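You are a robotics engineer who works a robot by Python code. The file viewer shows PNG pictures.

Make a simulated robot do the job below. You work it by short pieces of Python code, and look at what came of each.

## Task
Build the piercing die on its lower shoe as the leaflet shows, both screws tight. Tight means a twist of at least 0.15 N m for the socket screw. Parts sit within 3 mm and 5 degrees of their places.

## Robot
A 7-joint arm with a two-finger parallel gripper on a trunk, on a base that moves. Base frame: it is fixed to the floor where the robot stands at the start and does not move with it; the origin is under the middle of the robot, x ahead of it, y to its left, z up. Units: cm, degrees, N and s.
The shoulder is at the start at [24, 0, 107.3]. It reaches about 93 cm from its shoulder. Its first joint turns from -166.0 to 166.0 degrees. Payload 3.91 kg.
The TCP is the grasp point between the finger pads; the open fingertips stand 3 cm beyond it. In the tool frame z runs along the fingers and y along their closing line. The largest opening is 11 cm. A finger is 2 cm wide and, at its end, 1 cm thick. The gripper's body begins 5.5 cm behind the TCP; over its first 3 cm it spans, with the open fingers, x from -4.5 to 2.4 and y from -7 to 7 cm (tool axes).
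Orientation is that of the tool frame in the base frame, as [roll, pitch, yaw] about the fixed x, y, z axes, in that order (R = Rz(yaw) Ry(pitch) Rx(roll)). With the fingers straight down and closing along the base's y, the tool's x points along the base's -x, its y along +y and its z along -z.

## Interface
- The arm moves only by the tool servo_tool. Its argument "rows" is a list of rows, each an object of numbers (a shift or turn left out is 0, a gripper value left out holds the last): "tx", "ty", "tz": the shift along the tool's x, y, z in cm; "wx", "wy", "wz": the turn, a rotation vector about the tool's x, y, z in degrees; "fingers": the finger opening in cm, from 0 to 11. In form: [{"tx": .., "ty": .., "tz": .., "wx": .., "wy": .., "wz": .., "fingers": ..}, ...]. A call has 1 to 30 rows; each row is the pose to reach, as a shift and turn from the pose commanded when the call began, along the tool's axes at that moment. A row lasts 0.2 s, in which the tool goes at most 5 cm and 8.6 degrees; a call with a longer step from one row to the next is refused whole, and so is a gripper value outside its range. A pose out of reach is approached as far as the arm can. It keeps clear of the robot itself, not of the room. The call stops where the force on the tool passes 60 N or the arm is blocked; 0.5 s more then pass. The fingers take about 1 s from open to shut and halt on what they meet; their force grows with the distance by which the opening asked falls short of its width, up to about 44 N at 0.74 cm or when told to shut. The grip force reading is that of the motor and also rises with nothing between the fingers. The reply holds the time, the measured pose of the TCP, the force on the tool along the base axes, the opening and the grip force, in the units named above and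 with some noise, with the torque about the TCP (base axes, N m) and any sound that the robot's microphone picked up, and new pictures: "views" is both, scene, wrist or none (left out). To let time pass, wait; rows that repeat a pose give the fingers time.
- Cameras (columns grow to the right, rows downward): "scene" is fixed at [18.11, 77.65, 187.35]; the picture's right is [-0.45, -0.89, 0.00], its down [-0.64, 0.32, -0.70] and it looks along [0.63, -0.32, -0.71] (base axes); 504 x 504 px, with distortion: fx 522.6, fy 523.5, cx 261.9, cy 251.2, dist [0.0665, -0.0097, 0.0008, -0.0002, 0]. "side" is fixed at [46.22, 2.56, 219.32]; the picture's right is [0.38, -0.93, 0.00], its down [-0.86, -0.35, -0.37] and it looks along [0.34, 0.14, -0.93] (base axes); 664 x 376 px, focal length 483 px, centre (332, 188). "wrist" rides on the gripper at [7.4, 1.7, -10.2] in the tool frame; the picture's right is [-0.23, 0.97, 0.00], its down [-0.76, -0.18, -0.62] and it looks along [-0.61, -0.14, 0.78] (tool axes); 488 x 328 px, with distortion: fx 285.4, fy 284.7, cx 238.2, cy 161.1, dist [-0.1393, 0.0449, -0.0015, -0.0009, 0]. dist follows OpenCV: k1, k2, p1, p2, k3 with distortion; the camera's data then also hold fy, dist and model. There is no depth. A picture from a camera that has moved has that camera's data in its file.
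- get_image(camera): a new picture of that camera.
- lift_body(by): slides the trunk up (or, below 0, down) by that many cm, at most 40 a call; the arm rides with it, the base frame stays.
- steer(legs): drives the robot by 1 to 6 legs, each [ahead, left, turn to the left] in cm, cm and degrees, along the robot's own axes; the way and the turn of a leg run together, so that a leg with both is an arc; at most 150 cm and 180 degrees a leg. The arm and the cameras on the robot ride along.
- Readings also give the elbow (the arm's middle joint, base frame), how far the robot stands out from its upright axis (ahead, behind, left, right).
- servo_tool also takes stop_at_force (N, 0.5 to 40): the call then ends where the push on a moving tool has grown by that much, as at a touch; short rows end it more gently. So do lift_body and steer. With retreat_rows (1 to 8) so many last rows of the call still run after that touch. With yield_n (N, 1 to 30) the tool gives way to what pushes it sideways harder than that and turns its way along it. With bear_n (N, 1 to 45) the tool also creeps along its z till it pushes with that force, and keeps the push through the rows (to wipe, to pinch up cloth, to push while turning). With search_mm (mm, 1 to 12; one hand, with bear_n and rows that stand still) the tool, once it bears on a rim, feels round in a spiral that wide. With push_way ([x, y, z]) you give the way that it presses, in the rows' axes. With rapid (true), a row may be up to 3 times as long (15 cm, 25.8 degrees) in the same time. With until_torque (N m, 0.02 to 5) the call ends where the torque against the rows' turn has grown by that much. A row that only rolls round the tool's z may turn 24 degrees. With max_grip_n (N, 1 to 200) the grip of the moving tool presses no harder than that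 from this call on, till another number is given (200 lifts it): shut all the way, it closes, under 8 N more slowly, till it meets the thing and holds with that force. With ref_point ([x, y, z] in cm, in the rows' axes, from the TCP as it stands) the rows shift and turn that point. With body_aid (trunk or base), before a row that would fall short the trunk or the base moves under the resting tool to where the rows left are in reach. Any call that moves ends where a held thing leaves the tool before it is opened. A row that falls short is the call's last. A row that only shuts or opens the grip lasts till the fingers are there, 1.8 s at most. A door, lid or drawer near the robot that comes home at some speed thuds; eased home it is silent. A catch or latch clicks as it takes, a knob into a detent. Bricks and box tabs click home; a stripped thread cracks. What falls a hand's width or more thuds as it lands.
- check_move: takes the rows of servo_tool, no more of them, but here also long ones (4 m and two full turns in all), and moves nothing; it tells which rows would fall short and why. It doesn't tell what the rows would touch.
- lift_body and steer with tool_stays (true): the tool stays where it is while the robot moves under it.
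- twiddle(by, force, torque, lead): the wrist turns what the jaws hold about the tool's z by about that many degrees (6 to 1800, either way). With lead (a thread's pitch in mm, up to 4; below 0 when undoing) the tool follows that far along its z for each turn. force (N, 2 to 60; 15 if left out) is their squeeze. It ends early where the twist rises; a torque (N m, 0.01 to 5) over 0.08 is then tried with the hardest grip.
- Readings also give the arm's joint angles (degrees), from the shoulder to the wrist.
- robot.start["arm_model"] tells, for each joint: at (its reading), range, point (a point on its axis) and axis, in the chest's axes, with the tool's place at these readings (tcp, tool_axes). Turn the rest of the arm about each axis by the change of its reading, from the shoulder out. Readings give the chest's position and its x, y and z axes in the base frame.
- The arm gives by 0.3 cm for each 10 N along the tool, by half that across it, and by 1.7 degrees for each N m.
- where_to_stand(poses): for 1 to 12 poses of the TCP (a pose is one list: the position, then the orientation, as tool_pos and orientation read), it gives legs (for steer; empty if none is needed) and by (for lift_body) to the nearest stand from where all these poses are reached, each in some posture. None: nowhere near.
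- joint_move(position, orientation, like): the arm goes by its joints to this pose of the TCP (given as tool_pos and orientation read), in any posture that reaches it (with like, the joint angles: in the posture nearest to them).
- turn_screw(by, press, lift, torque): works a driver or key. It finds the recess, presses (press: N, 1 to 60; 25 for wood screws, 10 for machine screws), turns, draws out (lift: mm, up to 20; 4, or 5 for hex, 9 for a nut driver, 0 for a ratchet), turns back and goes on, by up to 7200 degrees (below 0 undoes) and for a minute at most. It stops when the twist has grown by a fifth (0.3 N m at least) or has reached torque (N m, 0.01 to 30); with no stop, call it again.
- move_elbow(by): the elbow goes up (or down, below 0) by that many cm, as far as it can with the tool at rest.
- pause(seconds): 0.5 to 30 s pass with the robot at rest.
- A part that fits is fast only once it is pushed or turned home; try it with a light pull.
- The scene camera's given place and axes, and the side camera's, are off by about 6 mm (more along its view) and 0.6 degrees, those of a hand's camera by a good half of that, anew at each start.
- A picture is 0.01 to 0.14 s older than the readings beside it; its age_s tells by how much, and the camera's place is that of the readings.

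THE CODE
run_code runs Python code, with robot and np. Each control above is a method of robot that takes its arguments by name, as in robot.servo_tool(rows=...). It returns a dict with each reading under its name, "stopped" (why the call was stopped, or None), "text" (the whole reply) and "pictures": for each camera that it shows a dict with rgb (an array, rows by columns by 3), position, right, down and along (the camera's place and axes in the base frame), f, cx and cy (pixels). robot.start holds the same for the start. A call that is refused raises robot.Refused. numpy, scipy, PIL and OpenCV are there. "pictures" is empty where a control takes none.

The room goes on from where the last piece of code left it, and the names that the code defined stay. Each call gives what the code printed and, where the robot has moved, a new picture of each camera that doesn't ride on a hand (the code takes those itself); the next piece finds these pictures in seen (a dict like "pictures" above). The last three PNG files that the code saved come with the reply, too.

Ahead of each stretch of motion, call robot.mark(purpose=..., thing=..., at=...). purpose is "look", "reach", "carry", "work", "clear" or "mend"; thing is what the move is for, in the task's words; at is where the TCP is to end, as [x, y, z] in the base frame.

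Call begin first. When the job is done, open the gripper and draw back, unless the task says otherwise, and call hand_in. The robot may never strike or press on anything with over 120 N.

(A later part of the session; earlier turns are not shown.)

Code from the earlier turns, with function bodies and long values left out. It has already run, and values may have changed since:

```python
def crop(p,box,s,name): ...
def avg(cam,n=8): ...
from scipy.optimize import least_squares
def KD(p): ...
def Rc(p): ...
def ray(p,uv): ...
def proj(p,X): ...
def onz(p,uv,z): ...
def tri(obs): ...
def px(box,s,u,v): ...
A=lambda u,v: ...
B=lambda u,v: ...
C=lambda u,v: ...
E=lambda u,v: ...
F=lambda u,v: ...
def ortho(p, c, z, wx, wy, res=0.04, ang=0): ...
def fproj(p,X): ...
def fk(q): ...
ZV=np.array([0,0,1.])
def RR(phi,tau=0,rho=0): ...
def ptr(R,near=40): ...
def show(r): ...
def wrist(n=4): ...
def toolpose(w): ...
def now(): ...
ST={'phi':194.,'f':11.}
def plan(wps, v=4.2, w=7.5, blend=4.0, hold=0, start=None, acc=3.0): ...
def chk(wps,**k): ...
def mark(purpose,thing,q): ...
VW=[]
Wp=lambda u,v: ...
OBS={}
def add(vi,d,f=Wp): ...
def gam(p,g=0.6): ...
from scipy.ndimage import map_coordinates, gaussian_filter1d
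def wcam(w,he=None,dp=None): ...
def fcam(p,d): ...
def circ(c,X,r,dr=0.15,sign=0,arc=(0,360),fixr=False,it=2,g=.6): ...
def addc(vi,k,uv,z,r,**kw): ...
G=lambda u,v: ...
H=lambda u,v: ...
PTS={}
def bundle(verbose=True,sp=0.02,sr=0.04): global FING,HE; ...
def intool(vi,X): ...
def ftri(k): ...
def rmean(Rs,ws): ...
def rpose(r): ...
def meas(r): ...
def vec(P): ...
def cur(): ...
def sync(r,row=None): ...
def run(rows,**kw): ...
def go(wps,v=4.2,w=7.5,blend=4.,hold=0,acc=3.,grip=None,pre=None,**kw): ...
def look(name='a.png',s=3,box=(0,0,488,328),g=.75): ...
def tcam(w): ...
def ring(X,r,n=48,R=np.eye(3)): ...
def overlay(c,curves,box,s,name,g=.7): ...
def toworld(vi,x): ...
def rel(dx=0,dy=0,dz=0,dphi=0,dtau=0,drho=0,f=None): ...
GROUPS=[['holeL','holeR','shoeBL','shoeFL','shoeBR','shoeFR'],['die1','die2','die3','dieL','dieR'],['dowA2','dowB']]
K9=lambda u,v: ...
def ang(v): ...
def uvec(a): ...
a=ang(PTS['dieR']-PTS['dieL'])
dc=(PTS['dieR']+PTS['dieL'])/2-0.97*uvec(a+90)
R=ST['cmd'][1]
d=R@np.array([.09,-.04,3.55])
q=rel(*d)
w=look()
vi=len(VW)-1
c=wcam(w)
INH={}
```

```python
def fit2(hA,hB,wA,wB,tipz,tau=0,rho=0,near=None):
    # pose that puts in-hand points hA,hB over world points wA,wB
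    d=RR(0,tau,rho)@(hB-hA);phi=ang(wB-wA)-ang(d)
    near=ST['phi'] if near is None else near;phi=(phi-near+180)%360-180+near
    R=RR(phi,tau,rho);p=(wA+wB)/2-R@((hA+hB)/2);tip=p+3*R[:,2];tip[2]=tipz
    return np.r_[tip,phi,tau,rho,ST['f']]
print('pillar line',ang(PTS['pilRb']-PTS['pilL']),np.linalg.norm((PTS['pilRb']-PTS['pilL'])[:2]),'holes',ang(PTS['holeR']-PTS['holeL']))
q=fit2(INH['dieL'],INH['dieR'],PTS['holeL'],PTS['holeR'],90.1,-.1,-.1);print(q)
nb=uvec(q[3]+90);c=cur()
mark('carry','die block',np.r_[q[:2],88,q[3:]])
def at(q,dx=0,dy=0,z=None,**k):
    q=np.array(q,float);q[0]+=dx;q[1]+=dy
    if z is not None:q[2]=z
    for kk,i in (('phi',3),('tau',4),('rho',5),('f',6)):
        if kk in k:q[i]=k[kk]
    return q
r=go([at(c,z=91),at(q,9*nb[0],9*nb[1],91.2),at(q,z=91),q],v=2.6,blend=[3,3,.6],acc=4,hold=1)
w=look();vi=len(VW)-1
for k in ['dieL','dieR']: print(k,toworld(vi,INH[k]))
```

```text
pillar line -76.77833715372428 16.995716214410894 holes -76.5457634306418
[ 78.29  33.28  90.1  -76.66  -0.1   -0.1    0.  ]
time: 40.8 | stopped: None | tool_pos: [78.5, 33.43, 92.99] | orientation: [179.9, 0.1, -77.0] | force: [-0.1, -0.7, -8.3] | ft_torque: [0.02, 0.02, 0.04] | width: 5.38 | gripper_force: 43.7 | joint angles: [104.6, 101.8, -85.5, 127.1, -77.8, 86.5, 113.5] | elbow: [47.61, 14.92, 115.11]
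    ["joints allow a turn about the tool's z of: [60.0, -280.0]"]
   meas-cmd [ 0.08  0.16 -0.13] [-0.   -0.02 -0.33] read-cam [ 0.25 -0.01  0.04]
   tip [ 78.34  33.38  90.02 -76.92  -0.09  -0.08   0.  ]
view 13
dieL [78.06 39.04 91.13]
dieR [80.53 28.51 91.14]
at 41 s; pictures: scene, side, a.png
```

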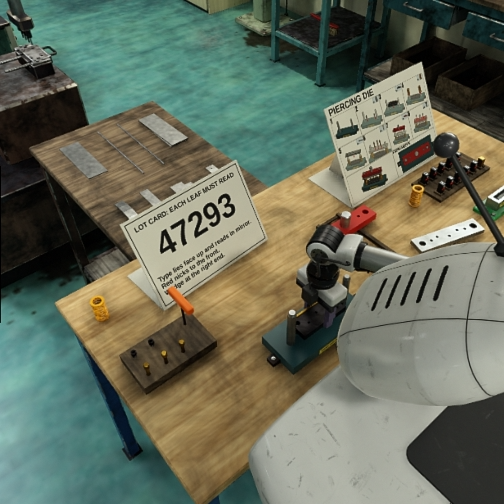

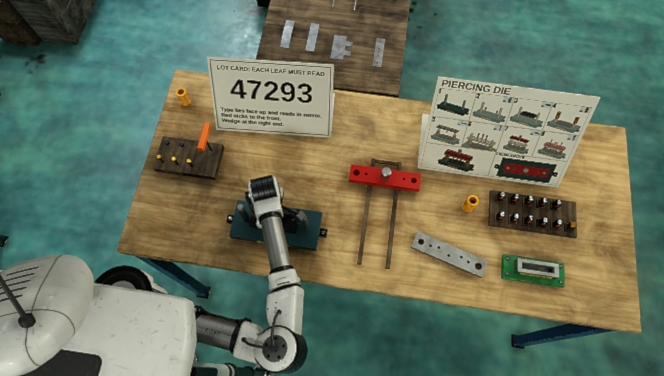

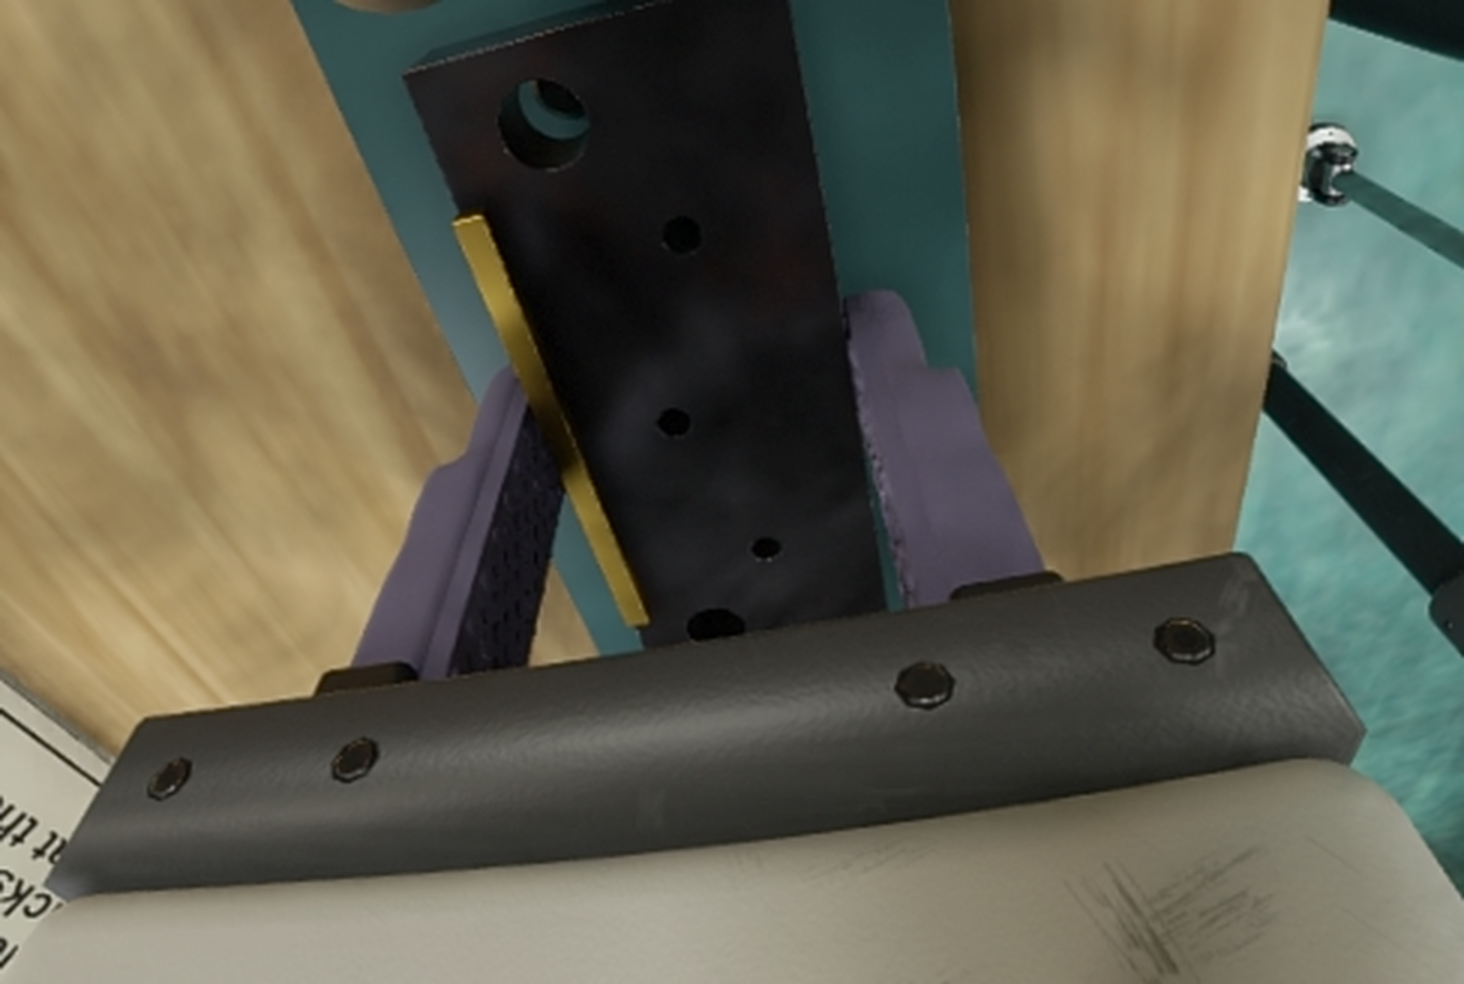

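```python
def edge(c,A_,B_,dr=.3,n=30,g=.6):
    img=(c['rgb']/255.)**g;A_=np.array(A_);B_=np.array(B_);u=(B_-A_)/np.linalg.norm(B_-A_);nn=np.cross(ZV,u)
    ts=np.linspace(0,1,n);rs=np.linspace(-dr,dr,61)
    Pn=A_+(B_-A_)*ts[:,None,None]+nn*rs[None,:,None];uv=fproj(c,Pn.reshape(-1,3))
    v=np.stack([map_coordinates(img[...,k],[uv[:,1],uv[:,0]],order=3,mode='nearest') for k in range(3)],-1).reshape(n,len(rs),3)
    j=np.linalg.norm(gaussian_filter1d(v,1.5,axis=1,order=1),axis=2).argmax(1);L=np.linalg.norm(B_-A_)
    f=least_squares(lambda a:a[0]+a[1]*(ts-.5)*L-rs[j],[np.median(rs[j]),0],loss='cauchy',f_scale=.02)
    return round(f.x[0],3),round(np.degrees(f.x[1]),2),round(np.median(np.abs(f.fun)),3)
SA=-76.75;SU=uvec(SA);SN=uvec(SA+90);SC=(PTS['pilL']+PTS['pilRb'])/2;SC[2]=87.645
def sh(u,n,z=0): return SC+u*SU+n*SN+z*ZV
for k in ['shoeBL','shoeFL','shoeBR','shoeFR','holeL','holeR']: print(k,(PTS[k]-SC)@SU,(PTS[k]-SC)@SN)
for v_,u0,u1,n_ in [(4,-10,1,5.46),(9,-1,10,5.46),(9,-1,10,-5.46),(13,0.5,6.5,5.46),(13,1,6,-5.46)]: print(v_,n_,edge(wcam(VW[v_]),sh(u0,n_),sh(u1,n_)))
c=wcam(VW[13]);X0=PTS['holeR']+[0,0,1.5]
X,rr,e=circ(c,X0,.44,dr=.1,arc=(-10,120),fixr=True,sign=1);print(X,e)
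hr=toworld(13,INH['dieR'])
overlay(c,[ring(X0,.44),ring(X,.44),ring(hr,.61),ring(hr-[0,0,1.5],.61)],(125,0,225,70),12,'a.png',g=.5)
```

```text
shoeBL -12.47907080054901 5.501504277090076
shoeFL -12.41564619392258 -5.440754353161586
shoeBR 12.47907352016144 5.413462388112874
shoeFR 12.440414721565126 -5.492450109791757
holeL -5.408331596483051 0.977571698044909
holeR 5.419610442724421 1.016169150085782
4 5.46 (np.float64(-0.022), np.float64(0.15), np.float64(0.012))
9 5.46 (np.float64(0.034), np.float64(-0.02), np.float64(0.005))
9 -5.46 (np.float64(-0.01), np.float64(-0.17), np.float64(0.009))
13 5.46 (np.float64(0.013), np.float64(0.16), np.float64(0.007))
13 -5.46 (np.float64(-0.026), np.float64(-0.17), np.float64(0.009))
[80.49 28.44 89.14] 0.010291243031958136
at 41 s; pictures: a.png
```

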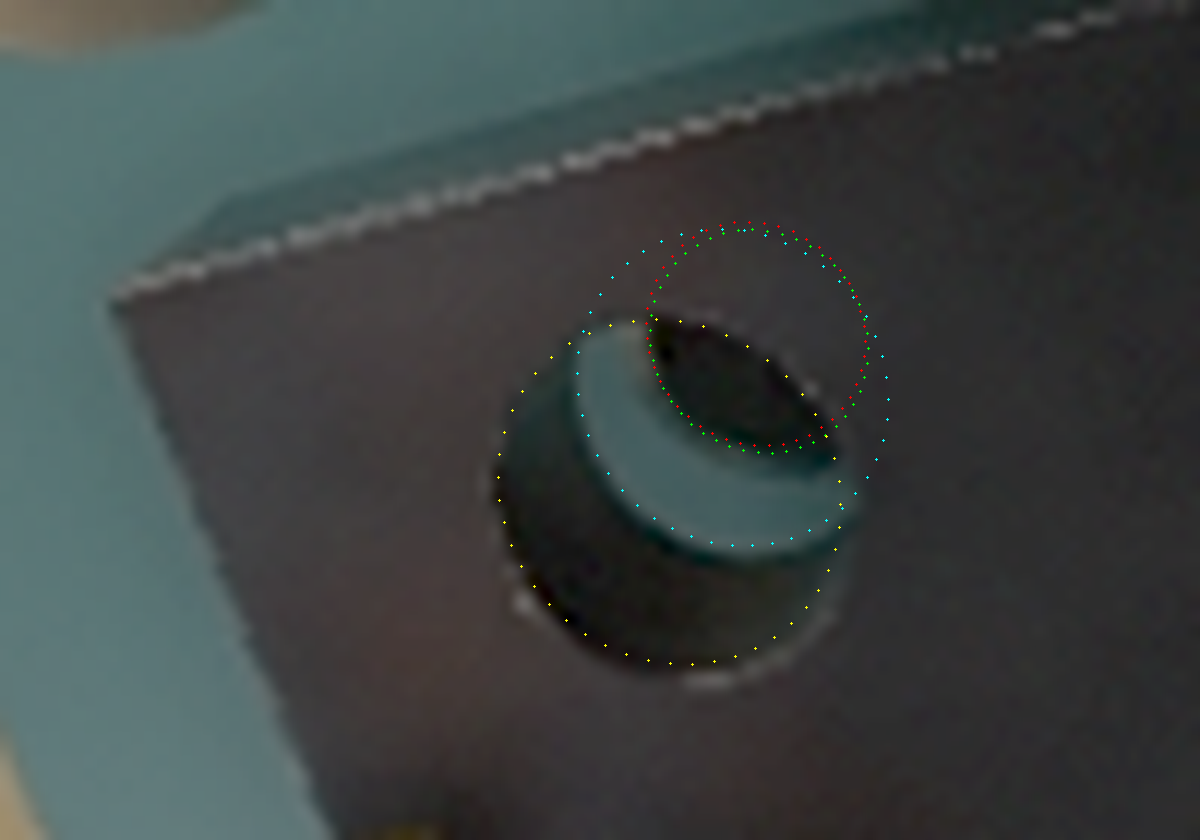

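```python
r=go([rel(-.02,-.07,-.25),rel(-.02,-.07,-2.5)],v=.3,blend=.2,acc=1.5,stop_at_force=14)
w=look();vi=len(VW)-1
for k in ['dieL','dieR']: print(k,toworld(vi,INH[k]))
```

```text
time: 43.0 | stopped: None | tool_pos: [78.2, 33.37, 91.06] | orientation: [179.9, 0.1, -76.9] | force: [1.5, 1.1, 4.8] | ft_torque: [0.02, 0.36, -0.01] | width: 5.38 | gripper_force: 44.1 | joint angles: [104.4, 100.0, -87.9, 127.4, -80.6, 85.6, 113.8] | elbow: [47.74, 14.61, 113.74]
    ["joints allow a turn about the tool's z of: [60.0, -280.0]"]
   meas-cmd [-0.04  0.07  0.5 ] [ 0.02  0.05 -0.18] read-cam [-0.1   0.11 -0.01]
   tip [ 78.26  33.29  87.89 -76.87  -0.12  -0.13   0.  ]
view 14
dieL [77.98 38.95 89.01]
dieR [80.46 28.42 89.02]
at 43 s; pictures: scene, side, a.png
```

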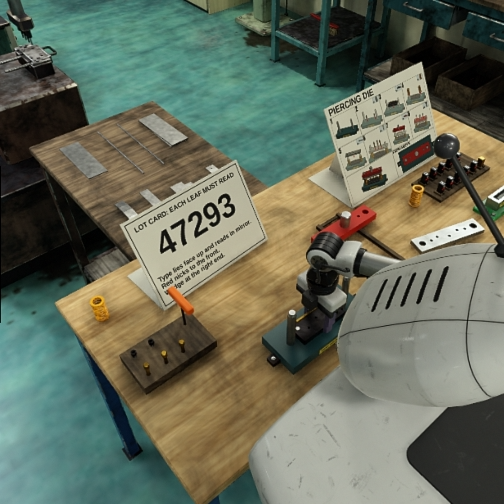

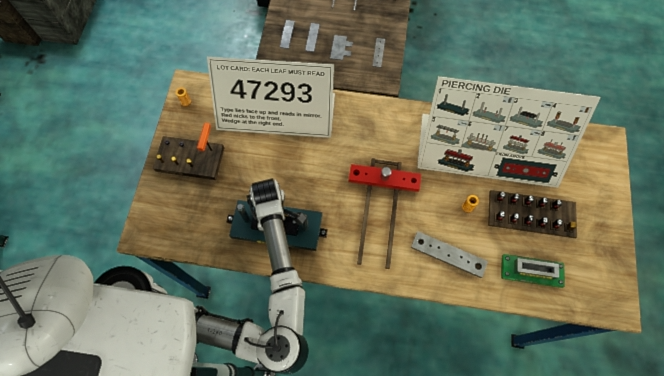

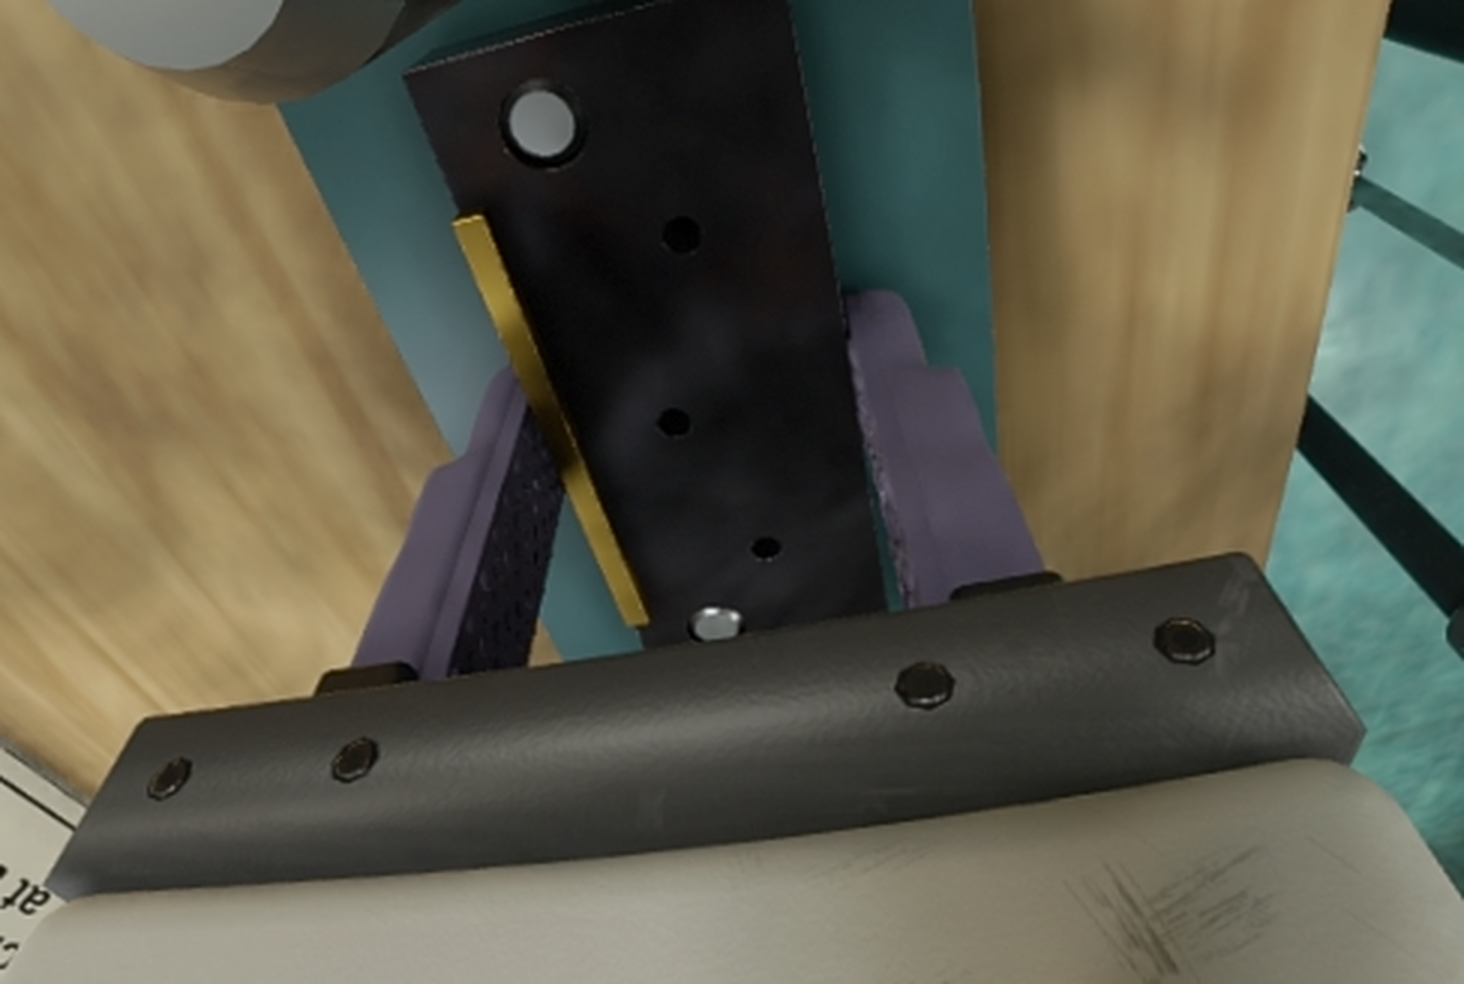

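```python
sA=ftri('springA');print(sA)
c=cur();mark('clear','die block',c)
ST['cmd']=(ST['cmd'][0]-[0,0,.12],ST['cmd'][1])
run([{'fingers':6.6,'tz':-.3}])
c=cur()
mark('reach','spring',[sA[0],sA[1],89.2,20,0,0,5])
wp=[at(c,z=101),[90,53,104,-35,0,0,5.5],[sA[0],sA[1],102,20,0,0,5],[sA[0],sA[1],92.8,20,0,0,5]]
chk(wp)
r=go(wp,blend=[3.5,8,5])
w=look()
```

```text
[105.55  78.09  90.94]
time: 43.8 | stopped: None | tool_pos: [78.3, 33.24, 90.87] | orientation: [179.7, -0.2, -77.0] | force: [-0.1, 0.0, -0.2] | ft_torque: [-0.01, 0.02, 0.01] | width: 6.6 | gripper_force: 0.1 | joint angles: [104.3, 100.1, -88.2, 127.5, -80.9, 85.6, 113.9] | elbow: [47.74, 14.25, 113.67]
    ["joints allow a turn about the tool's z of: [60.0, -280.0]"]
   meas-cmd [ 0.04 -0.08  0.07] [-0.36  0.12 -0.2 ] read-cam [-0.06  0.12 -0.14]
   tip [ 78.3   33.2   87.92 -76.92   0.15  -0.26   6.6 ]
21 every row is in reach
time: 48.4 | stopped: None | tool_pos: [105.79, 78.07, 95.67] | orientation: [179.9, 0.3, 19.8] | force: [0.1, 0.1, 0.2] | ft_torque: [-0.02, -0.01, 0.01] | width: 4.96 | gripper_force: 0.0 | joint angles: [14.3, 99.3, -92.3, 49.5, -81.4, 94.6, 29.5] | elbow: [79.86, 53.16, 112.87]
    ["joints allow a turn about the tool's z of: [140.0, -200.0]"]
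   meas-cmd [ 0.3  -0.02 -0.04] [-0.22  0.32 -0.18] read-cam [-0.11  0.   -0.17]
   tip [105.73  78.07  92.77  19.85  -0.3   -0.08   5.  ]
view 15
at 48 s; pictures: scene, side, a.png
```

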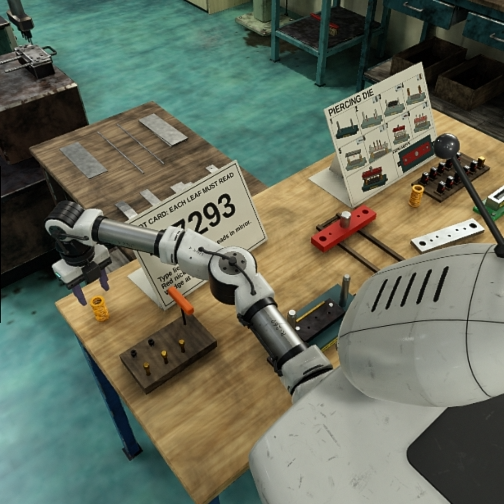

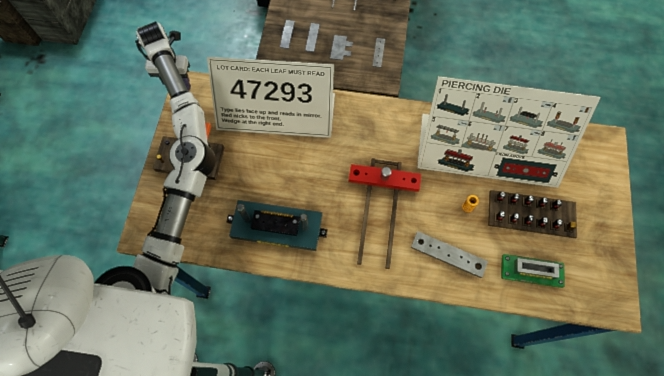

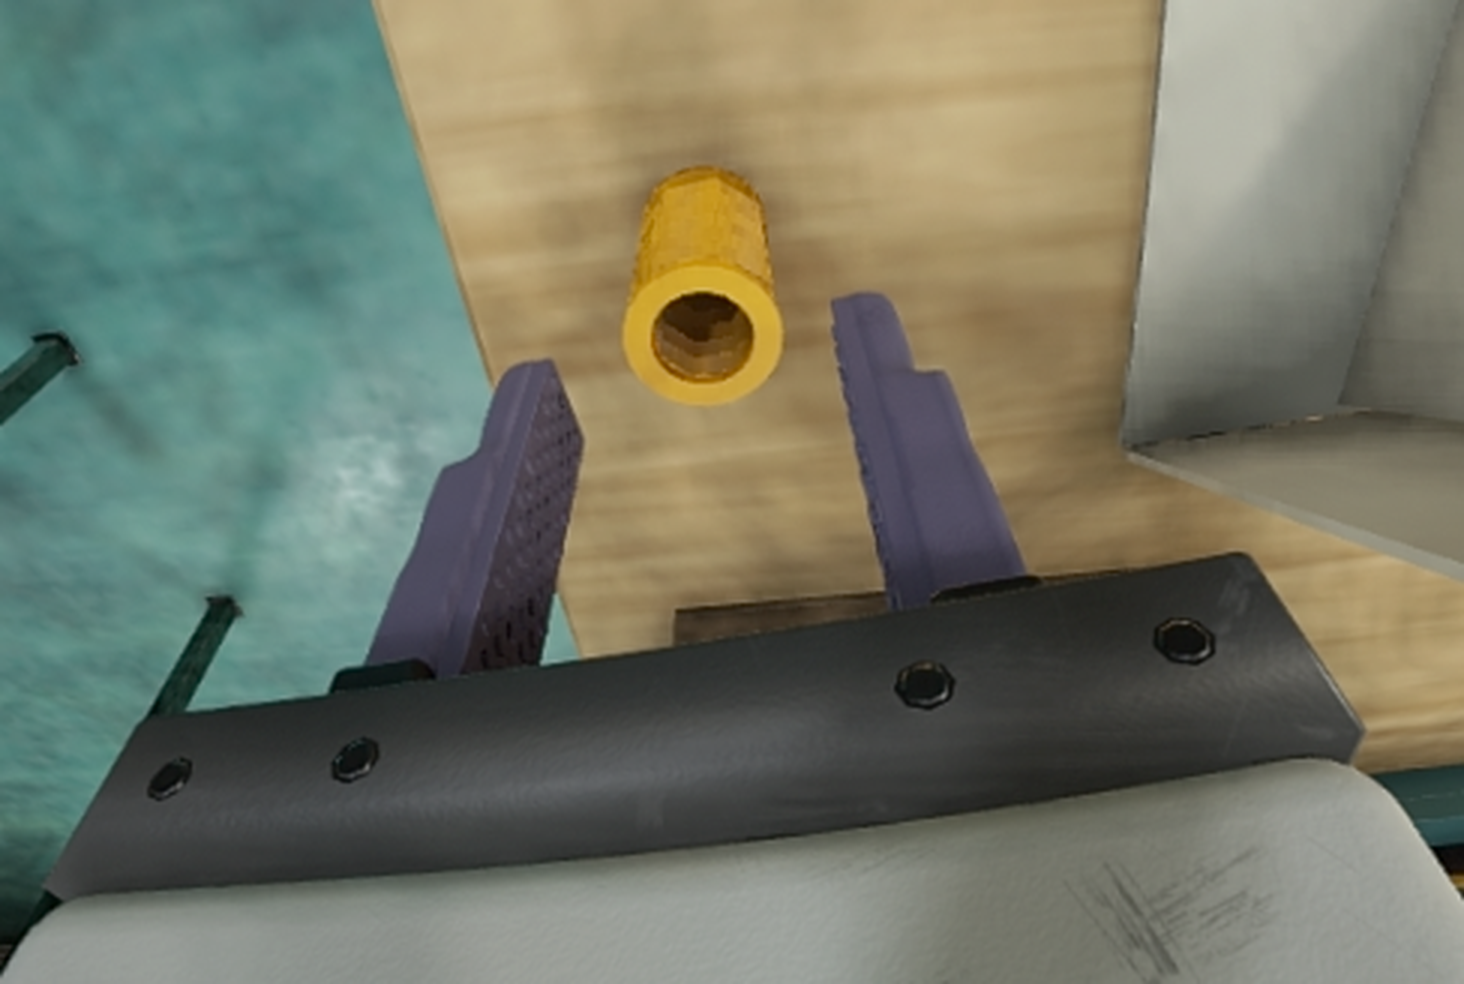

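```python
c=wcam(VW[15])
print('inner',circ(c,onz(c,Wp(703,337),91),1.03,dr=.15))
X=addc(15,'springA',Wp(703,337),91,1.6,dr=.15)
print('foot',circ(c,X*[1,1,0]+[0,0,85],1.6,dr=.2,arc=(-70,90),fixr=True))
bundle(['springA','pilL'],sp=.06,sr=.08)
x=intool(15,PTS['springA']);print(x)
d=ST['cmd'][1]@(x-np.array([0,0,1.0]));q=rel(*d);mark('reach','spring',q)
r=go([rel(d[0],d[1],-1.2),q],v=1.7,blend=.6,acc=2,hold=1,grip=0,max_grip_n=25)
w=look(box=(140,30,340,200),s=6);vi=len(VW)-1
c=wcam(w);X,rr,e=circ(c,PTS['springA'],1.04,dr=.2);print(X,rr,e,intool(vi,X))
Xb,rr,e=circ(c,X*[1,1,0]+[0,0,85],1.6,dr=.2,arc=(-50,70),fixr=True);print(Xb,e,intool(vi,Xb))
```

```text
inner (array([105.49,  78.03,  91.  ]), np.float64(1.048968764132581), np.float64(0.007270440437663339))
15 springA [105.5   78.02  91.  ] r 1.614 e 0.007 moved [-0.04  0.  ]
foot (array([105.49,  78.02,  85.  ]), 1.6, np.float64(0.028768129363944572))
HE [ 0.65  0.36 -0.51 -0.04 -0.06 -0.16] sd [0.05 0.04 0.09 0.13 0.14 0.1 ] fing [0.96 3.03 0.07]
{'S': array([-0.57,  0.14,  0.86,  0.49,  0.25,  0.25]), 'D': array([-0.33,  0.35,  0.32,  0.03,  0.03, -0.12])}
{'prior': 0.55, 'fing': 0.49, 0: 1.02, 1: 0.37, 2: 0.33, 4: 0.27, 7: 0.45, 9: 0.18, 11: 0.3, 15: 0.03, 'S': 0.52, 'D': 0.75, 'g': 0.21}
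pilL [76.33 41.72 98.73] [0.05 0.05 0.11] 2
springA [105.49  78.03  91.  ] [0.07 0.05 0.13] 1
dp rms [0.02 0.03 0.02 0.01 0.01 0.03]
[-0.23 -0.03  4.78]
time: 51.1 | stopped: None | tool_pos: [105.42, 78.0, 91.89] | orientation: [179.9, 0.3, 19.8] | force: [-0.3, 0.1, -0.5] | ft_torque: [0.02, -0.04, -0.02] | width: 3.05 | gripper_force: 26.6 | joint angles: [15.7, 96.5, -93.6, 52.8, -82.6, 91.5, 31.1] | elbow: [80.13, 52.39, 111.33]
    ['mean force: [-0.08, -0.18, 0.05]', "joints allow a turn about the tool's z of: [140.0, -200.0]"]
   meas-cmd [ 0.06  0.02 -0.05] [-0.11  0.24 -0.16] read-cam [-0.05 -0.11 -0.15]
   tip [105.41  78.04  88.98  19.84  -0.29  -0.04   0.  ]
view 16
[105.46  78.06  91.  ] 1.0494610920130332 0.009470356679931569 [0.04 0.   0.98]
[105.45  78.09  85.  ] 0.010105605307844878 [ 0.07 -0.04  6.98]
at 51 s; pictures: scene, side, a.png
```

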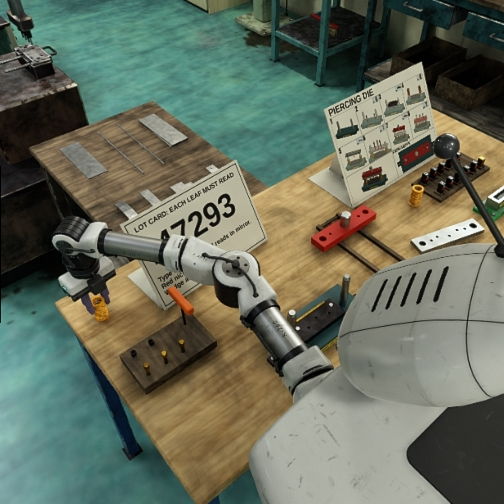

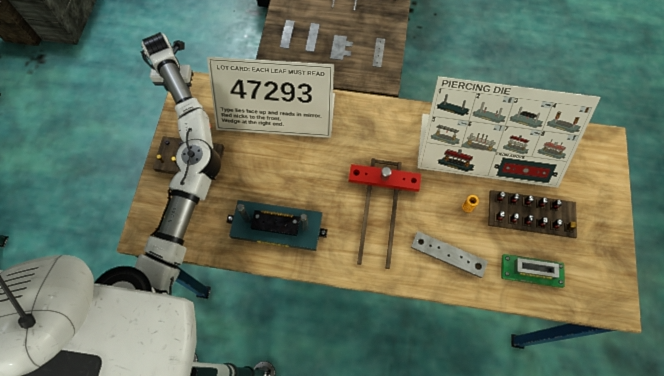

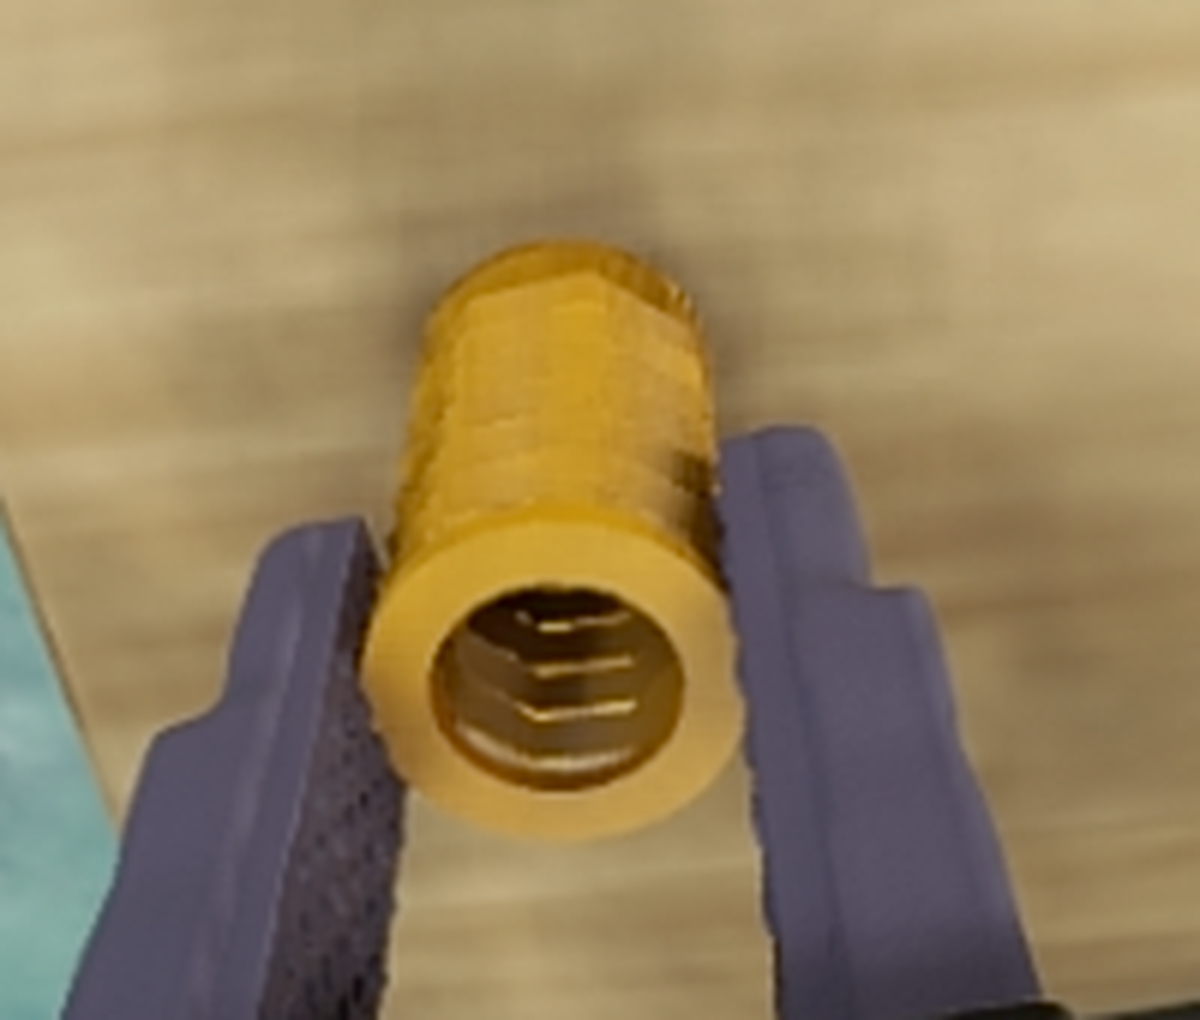

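```python
spb=np.array([.07,-.04,6.98])
def fit1(h,wp_,tipz,phi,tau=0,rho=0):
    R=RR(phi,tau,rho);tip=np.array(wp_)-R@h+3*R[:,2];tip[2]=tipz;return np.r_[tip,phi,tau,rho,ST['f']]
q=fit1(spb,PTS['pilL'],103.4,20,-.25,0);c=cur()
mark('carry','spring',at(q,z=91.7))
r=go([at(c,z=105.5),at(q,z=106),q],blend=[7,2],hold=1)
w=look();vi=len(VW)-1;print(toworld(vi,spb),PTS['pilL'])
```

```text
time: 55.1 | stopped: None | tool_pos: [76.14, 41.65, 106.31] | orientation: [179.9, 0.3, 19.9] | force: [-0.4, 0.5, -0.9] | ft_torque: [-0.04, 0.0, -0.01] | width: 3.05 | gripper_force: 26.2 | joint angles: [96.1, 105.0, -63.0, 127.3, -61.2, 101.5, 31.7] | elbow: [51.93, 16.42, 118.05]
    ["joints allow a turn about the tool's z of: [30.0, -210.0]"]
   meas-cmd [-0.17  0.03 -0.04] [-0.19  0.1  -0.12] read-cam [ 0.   -0.11 -0.1 ]
   tip [ 76.18  41.68 103.37  19.9   -0.38  -0.12   0.  ]
view 17
[76.21 41.73 99.39] [76.33 41.72 98.73]
at 55 s; pictures: scene, side, a.png
```

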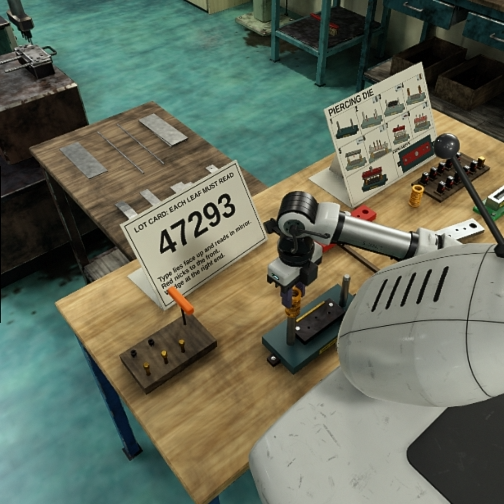

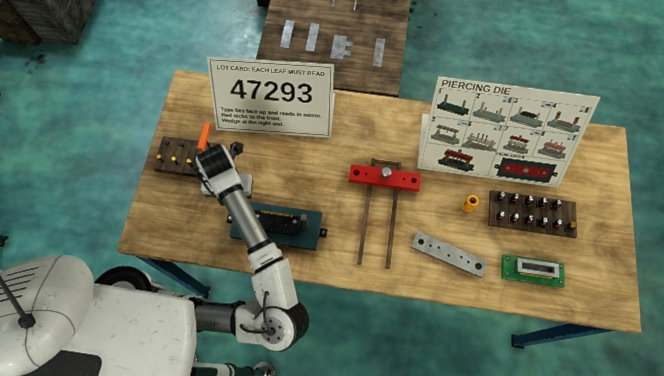

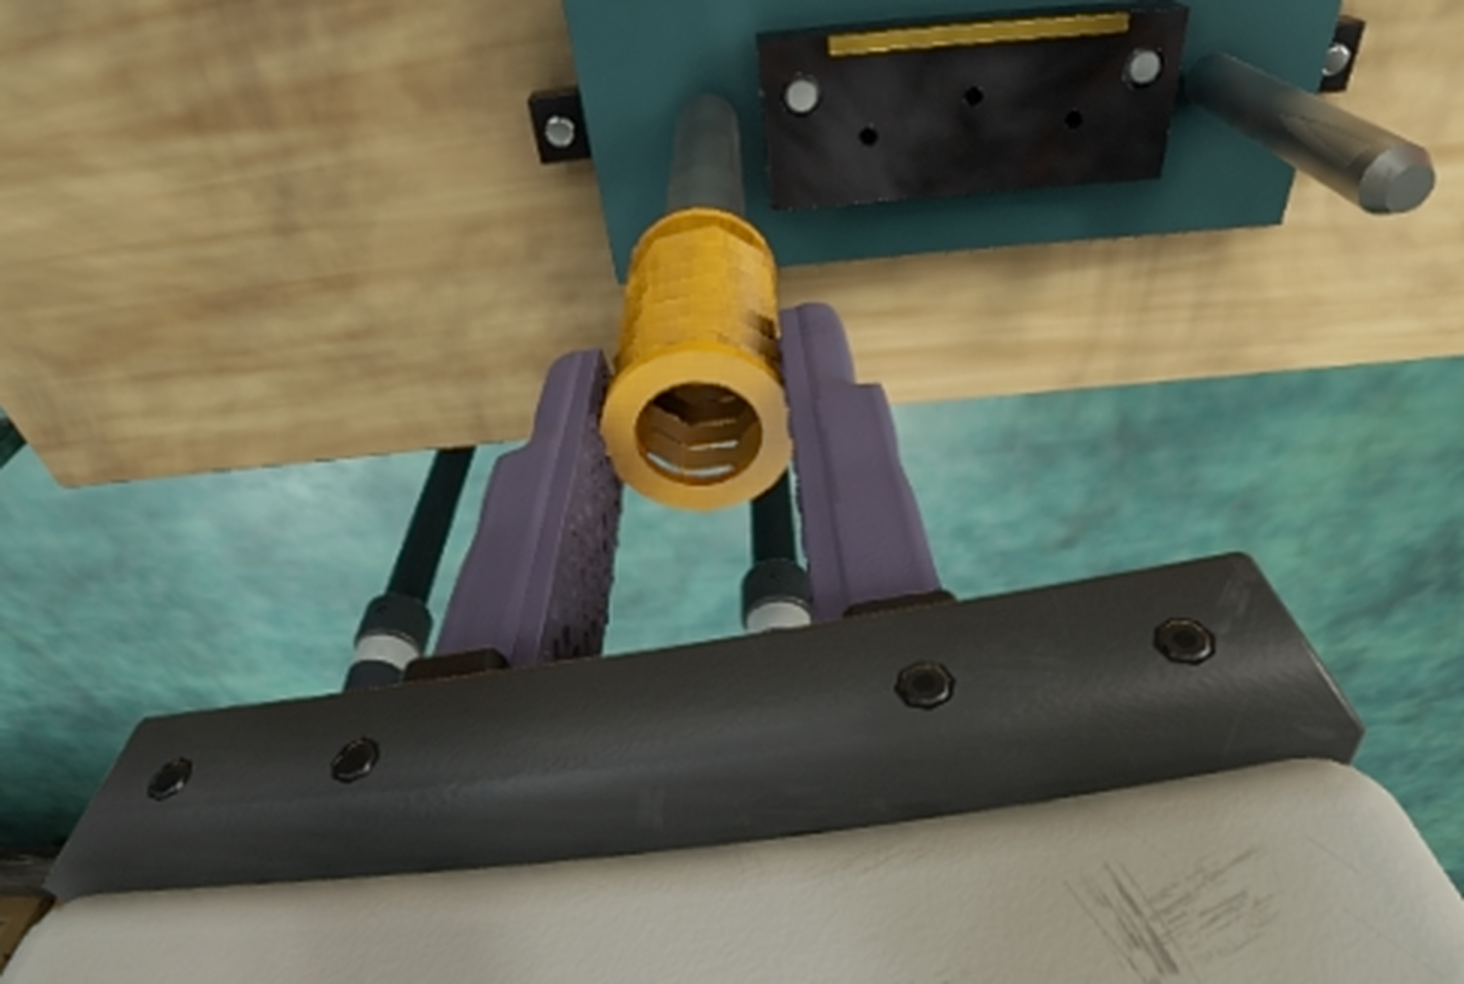

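```python
addc(17,'dL',Wp(801,95),89.15,.45,sign=-1,dr=.1);addc(17,'dR',Wp(1143,68),89.15,.45,sign=-1,dr=.1)
addc(14,'dR',Wp(541,124),89.15,.45,sign=-1,dr=.08);addc(6,'dL',px((150,50),7,577,568),89.15,.44,dr=.06)
addc(17,'pilR',Wp(1410,187),98.04,.6,dr=.07)
add(17,{'shoeFR':(1281,223),'shoeFL':(617,284)})
for k,uv in [('d1',(868,135)),('d2',(973,96)),('d3',(1073,119))]: addc(17,k,Wp(*uv),89.1,.275,sign=1,dr=.1)
for k,uv in [('d1',(765,547)),('d2',(673,422)),('d3',(681,234))]: addc(14,k,Wp(*uv),89.1,.275,sign=1,dr=.1)
GROUPS+=[['dL','dR'],['d1','d2','d3']]
bundle(['pilL','pilR','dL','dR','d1','d2','d3'],sp=.07,sr=.08)
e=PTS['pilL']-toworld(17,spb);print(e)
assert np.linalg.norm(e[:2])<.35
r=go([rel(e[0],e[1],-.3),rel(e[0],e[1],-12.1)],v=.5,blend=.2,acc=2,stop_at_force=8)
w=look();print(toworld(len(VW)-1,spb))
```

```text
17 dL [78.01 38.86 89.15] r 0.476 e 0.005 moved [-0.02 -0.02]
17 dR [80.53 28.29 89.15] r 0.476 e 0.006 moved [ 0.04 -0.05]
14 dR [80.43 28.39 89.15] r 0.457 e 0.003 moved [-0.01 -0.  ]
6 dL [77.89 38.81 89.15] r 0.456 e 0.008 moved [-0.01  0.02]
17 pilR [80.31 25.12 98.04] r 0.592 e 0.007 moved [-0.04 -0.01]
17 d1 [77.03 36.5  89.1 ] r 0.271 e 0.010 moved [-0.04 -0.02]
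17 d2 [78.77 33.48 89.1 ] r 0.269 e 0.014 moved [0.01 0.  ]
17 d3 [78.55 30.   89.1 ] r 0.275 e 0.009 moved [-0.02 -0.02]
14 d1 [76.99 36.52 89.1 ] r 0.276 e 0.007 moved [-0.01  0.01]
14 d2 [78.71 33.52 89.1 ] r 0.282 e 0.009 moved [-0.01 -0.  ]
14 d3 [78.5  30.09 89.1 ] r 0.288 e 0.005 moved [-0.01  0.01]
HE [ 0.66  0.39 -0.5   0.05 -0.1  -0.11] sd [0.04 0.04 0.09 0.11 0.13 0.1 ] fing [0.96 3.04 0.08]
{'S': array([-0.59,  0.16,  0.79,  0.46,  0.24,  0.26]), 'D': array([-0.29,  0.38,  0.32,  0.01,  0.04, -0.1 ])}
{'prior': 0.55, 'fing': 0.47, 0: 1.04, 1: 0.36, 2: 0.31, 4: 0.22, 6: 0.09, 7: 0.5, 9: 0.09, 11: 0.29, 14: 0.19, 15: 0.02, 17: 0.37, 'S': 0.54, 'D': 0.74, 'g': 0.18}
pilL [76.33 41.73 98.72] [0.05 0.04 0.11] 2
pilR [80.23 25.18 98.02] [0.04 0.04 0.11] 2
dL [77.94 38.88 89.18] [0.04 0.04 0.13] 2
dR [80.43 28.36 89.18] [0.04 0.06 0.13] 2
d1 [76.97 36.53 89.11] [0.04 0.04 0.13] 2
d2 [78.7  33.52 89.11] [0.04 0.05 0.13] 2
d3 [78.48 30.06 89.12] [0.04 0.05 0.13] 2
dp rms [0.04 0.03 0.04 0.01 0.01 0.03]
[ 0.19  0.   -0.62]
time: 60.5 | stopped: stopped in row 24: the force on the tool changed by as much as was asked; the commanded pose now lies on the row's line, as far along as the tool got | tool_pos: [76.37, 41.67, 95.44] | orientation: [180.0, 0.3, 19.7] | force: [-4.0, 0.4, -0.9] | ft_torque: [0.0, 0.02, -0.01] | width: 3.03 | gripper_force: 25.1 | joint angles: [96.7, 98.0, -77.6, 134.5, -75.4, 93.4, 33.1] | elbow: [52.03, 15.17, 113.11]
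    ["joints allow a turn about the tool's z of: [110.0, -210.0]", "stopped in row 24: the force on the tool changed by as much as was asked; the commanded pose now lies on the row's line, as far along as the tool got"]
   tip [76.35 41.63 92.49 19.76 -0.36 -0.01  0.  ]
view 18
[76.38 41.69 88.51]
at 61 s; pictures: scene, side, a.png
```

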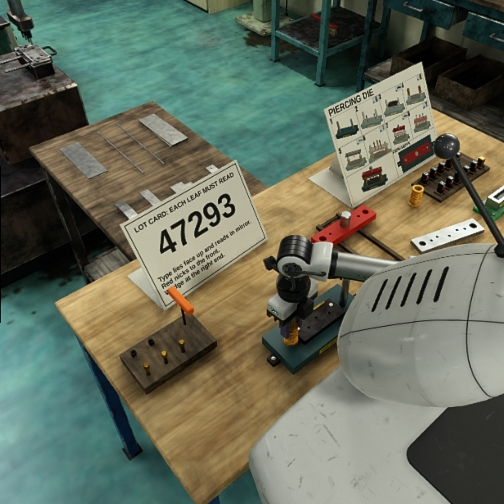

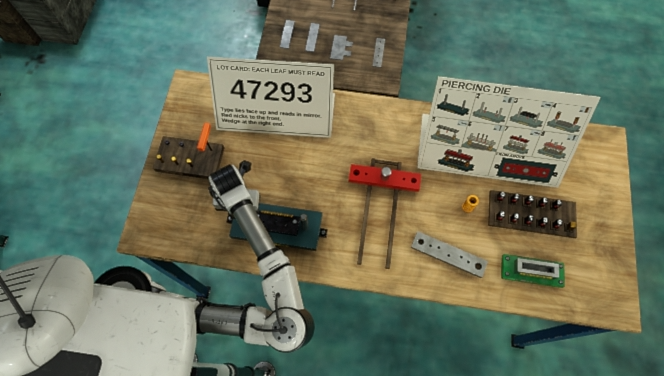

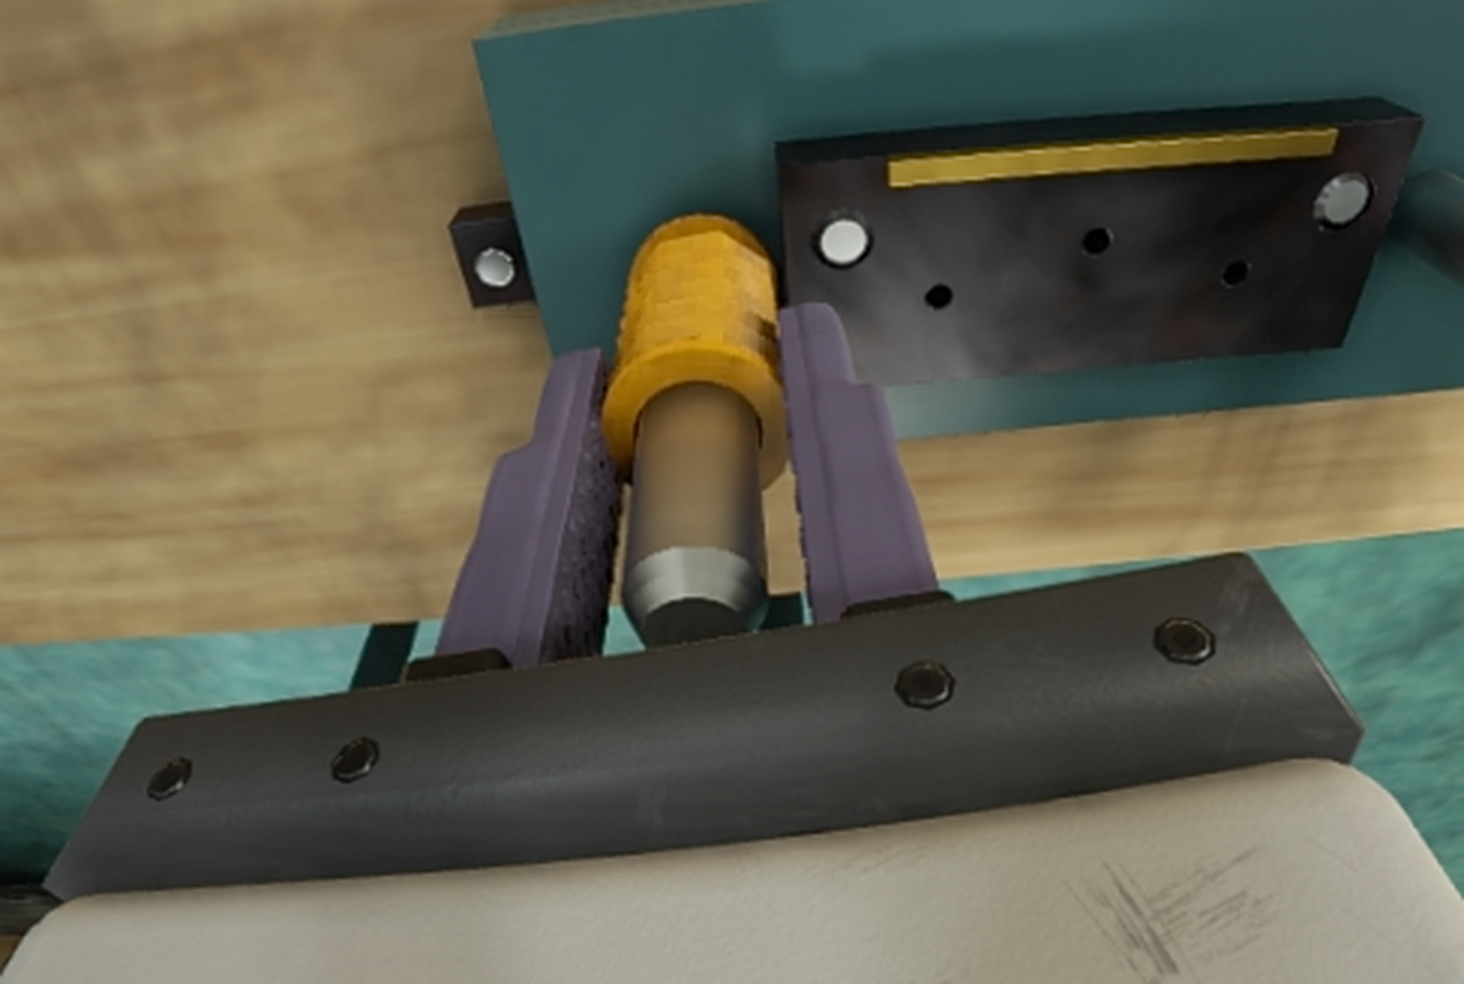

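```python
r=go([rel(-.12,0,-.15),rel(-.14,0,-1.3)],v=.3,blend=.1,acc=1.5,stop_at_force=9)
w=look();print(toworld(len(VW)-1,spb))
```

```text
time: 62.4 | stopped: stopped in row 6: the force on the tool changed by as much as was asked; the commanded pose now lies on the row's line, as far along as the tool got | tool_pos: [76.39, 41.72, 94.71] | orientation: [179.9, 0.2, 19.7] | force: [1.2, -0.4, 1.3] | ft_torque: [-0.01, -0.04, 0.01] | width: 3.03 | gripper_force: 24.2 | joint angles: [96.8, 97.6, -78.7, 134.9, -76.5, 92.8, 33.3] | elbow: [51.9, 15.11, 112.68]
    ["joints allow a turn about the tool's z of: [120.0, -200.0]", "stopped in row 6: the force on the tool changed by as much as was asked; the commanded pose now lies on the row's line, as far along as the tool got"]
   tip [76.31 41.64 91.74 19.76 -0.23 -0.07  0.  ]
view 19
[76.35 41.69 87.76]
at 62 s; pictures: scene, side, a.png
```

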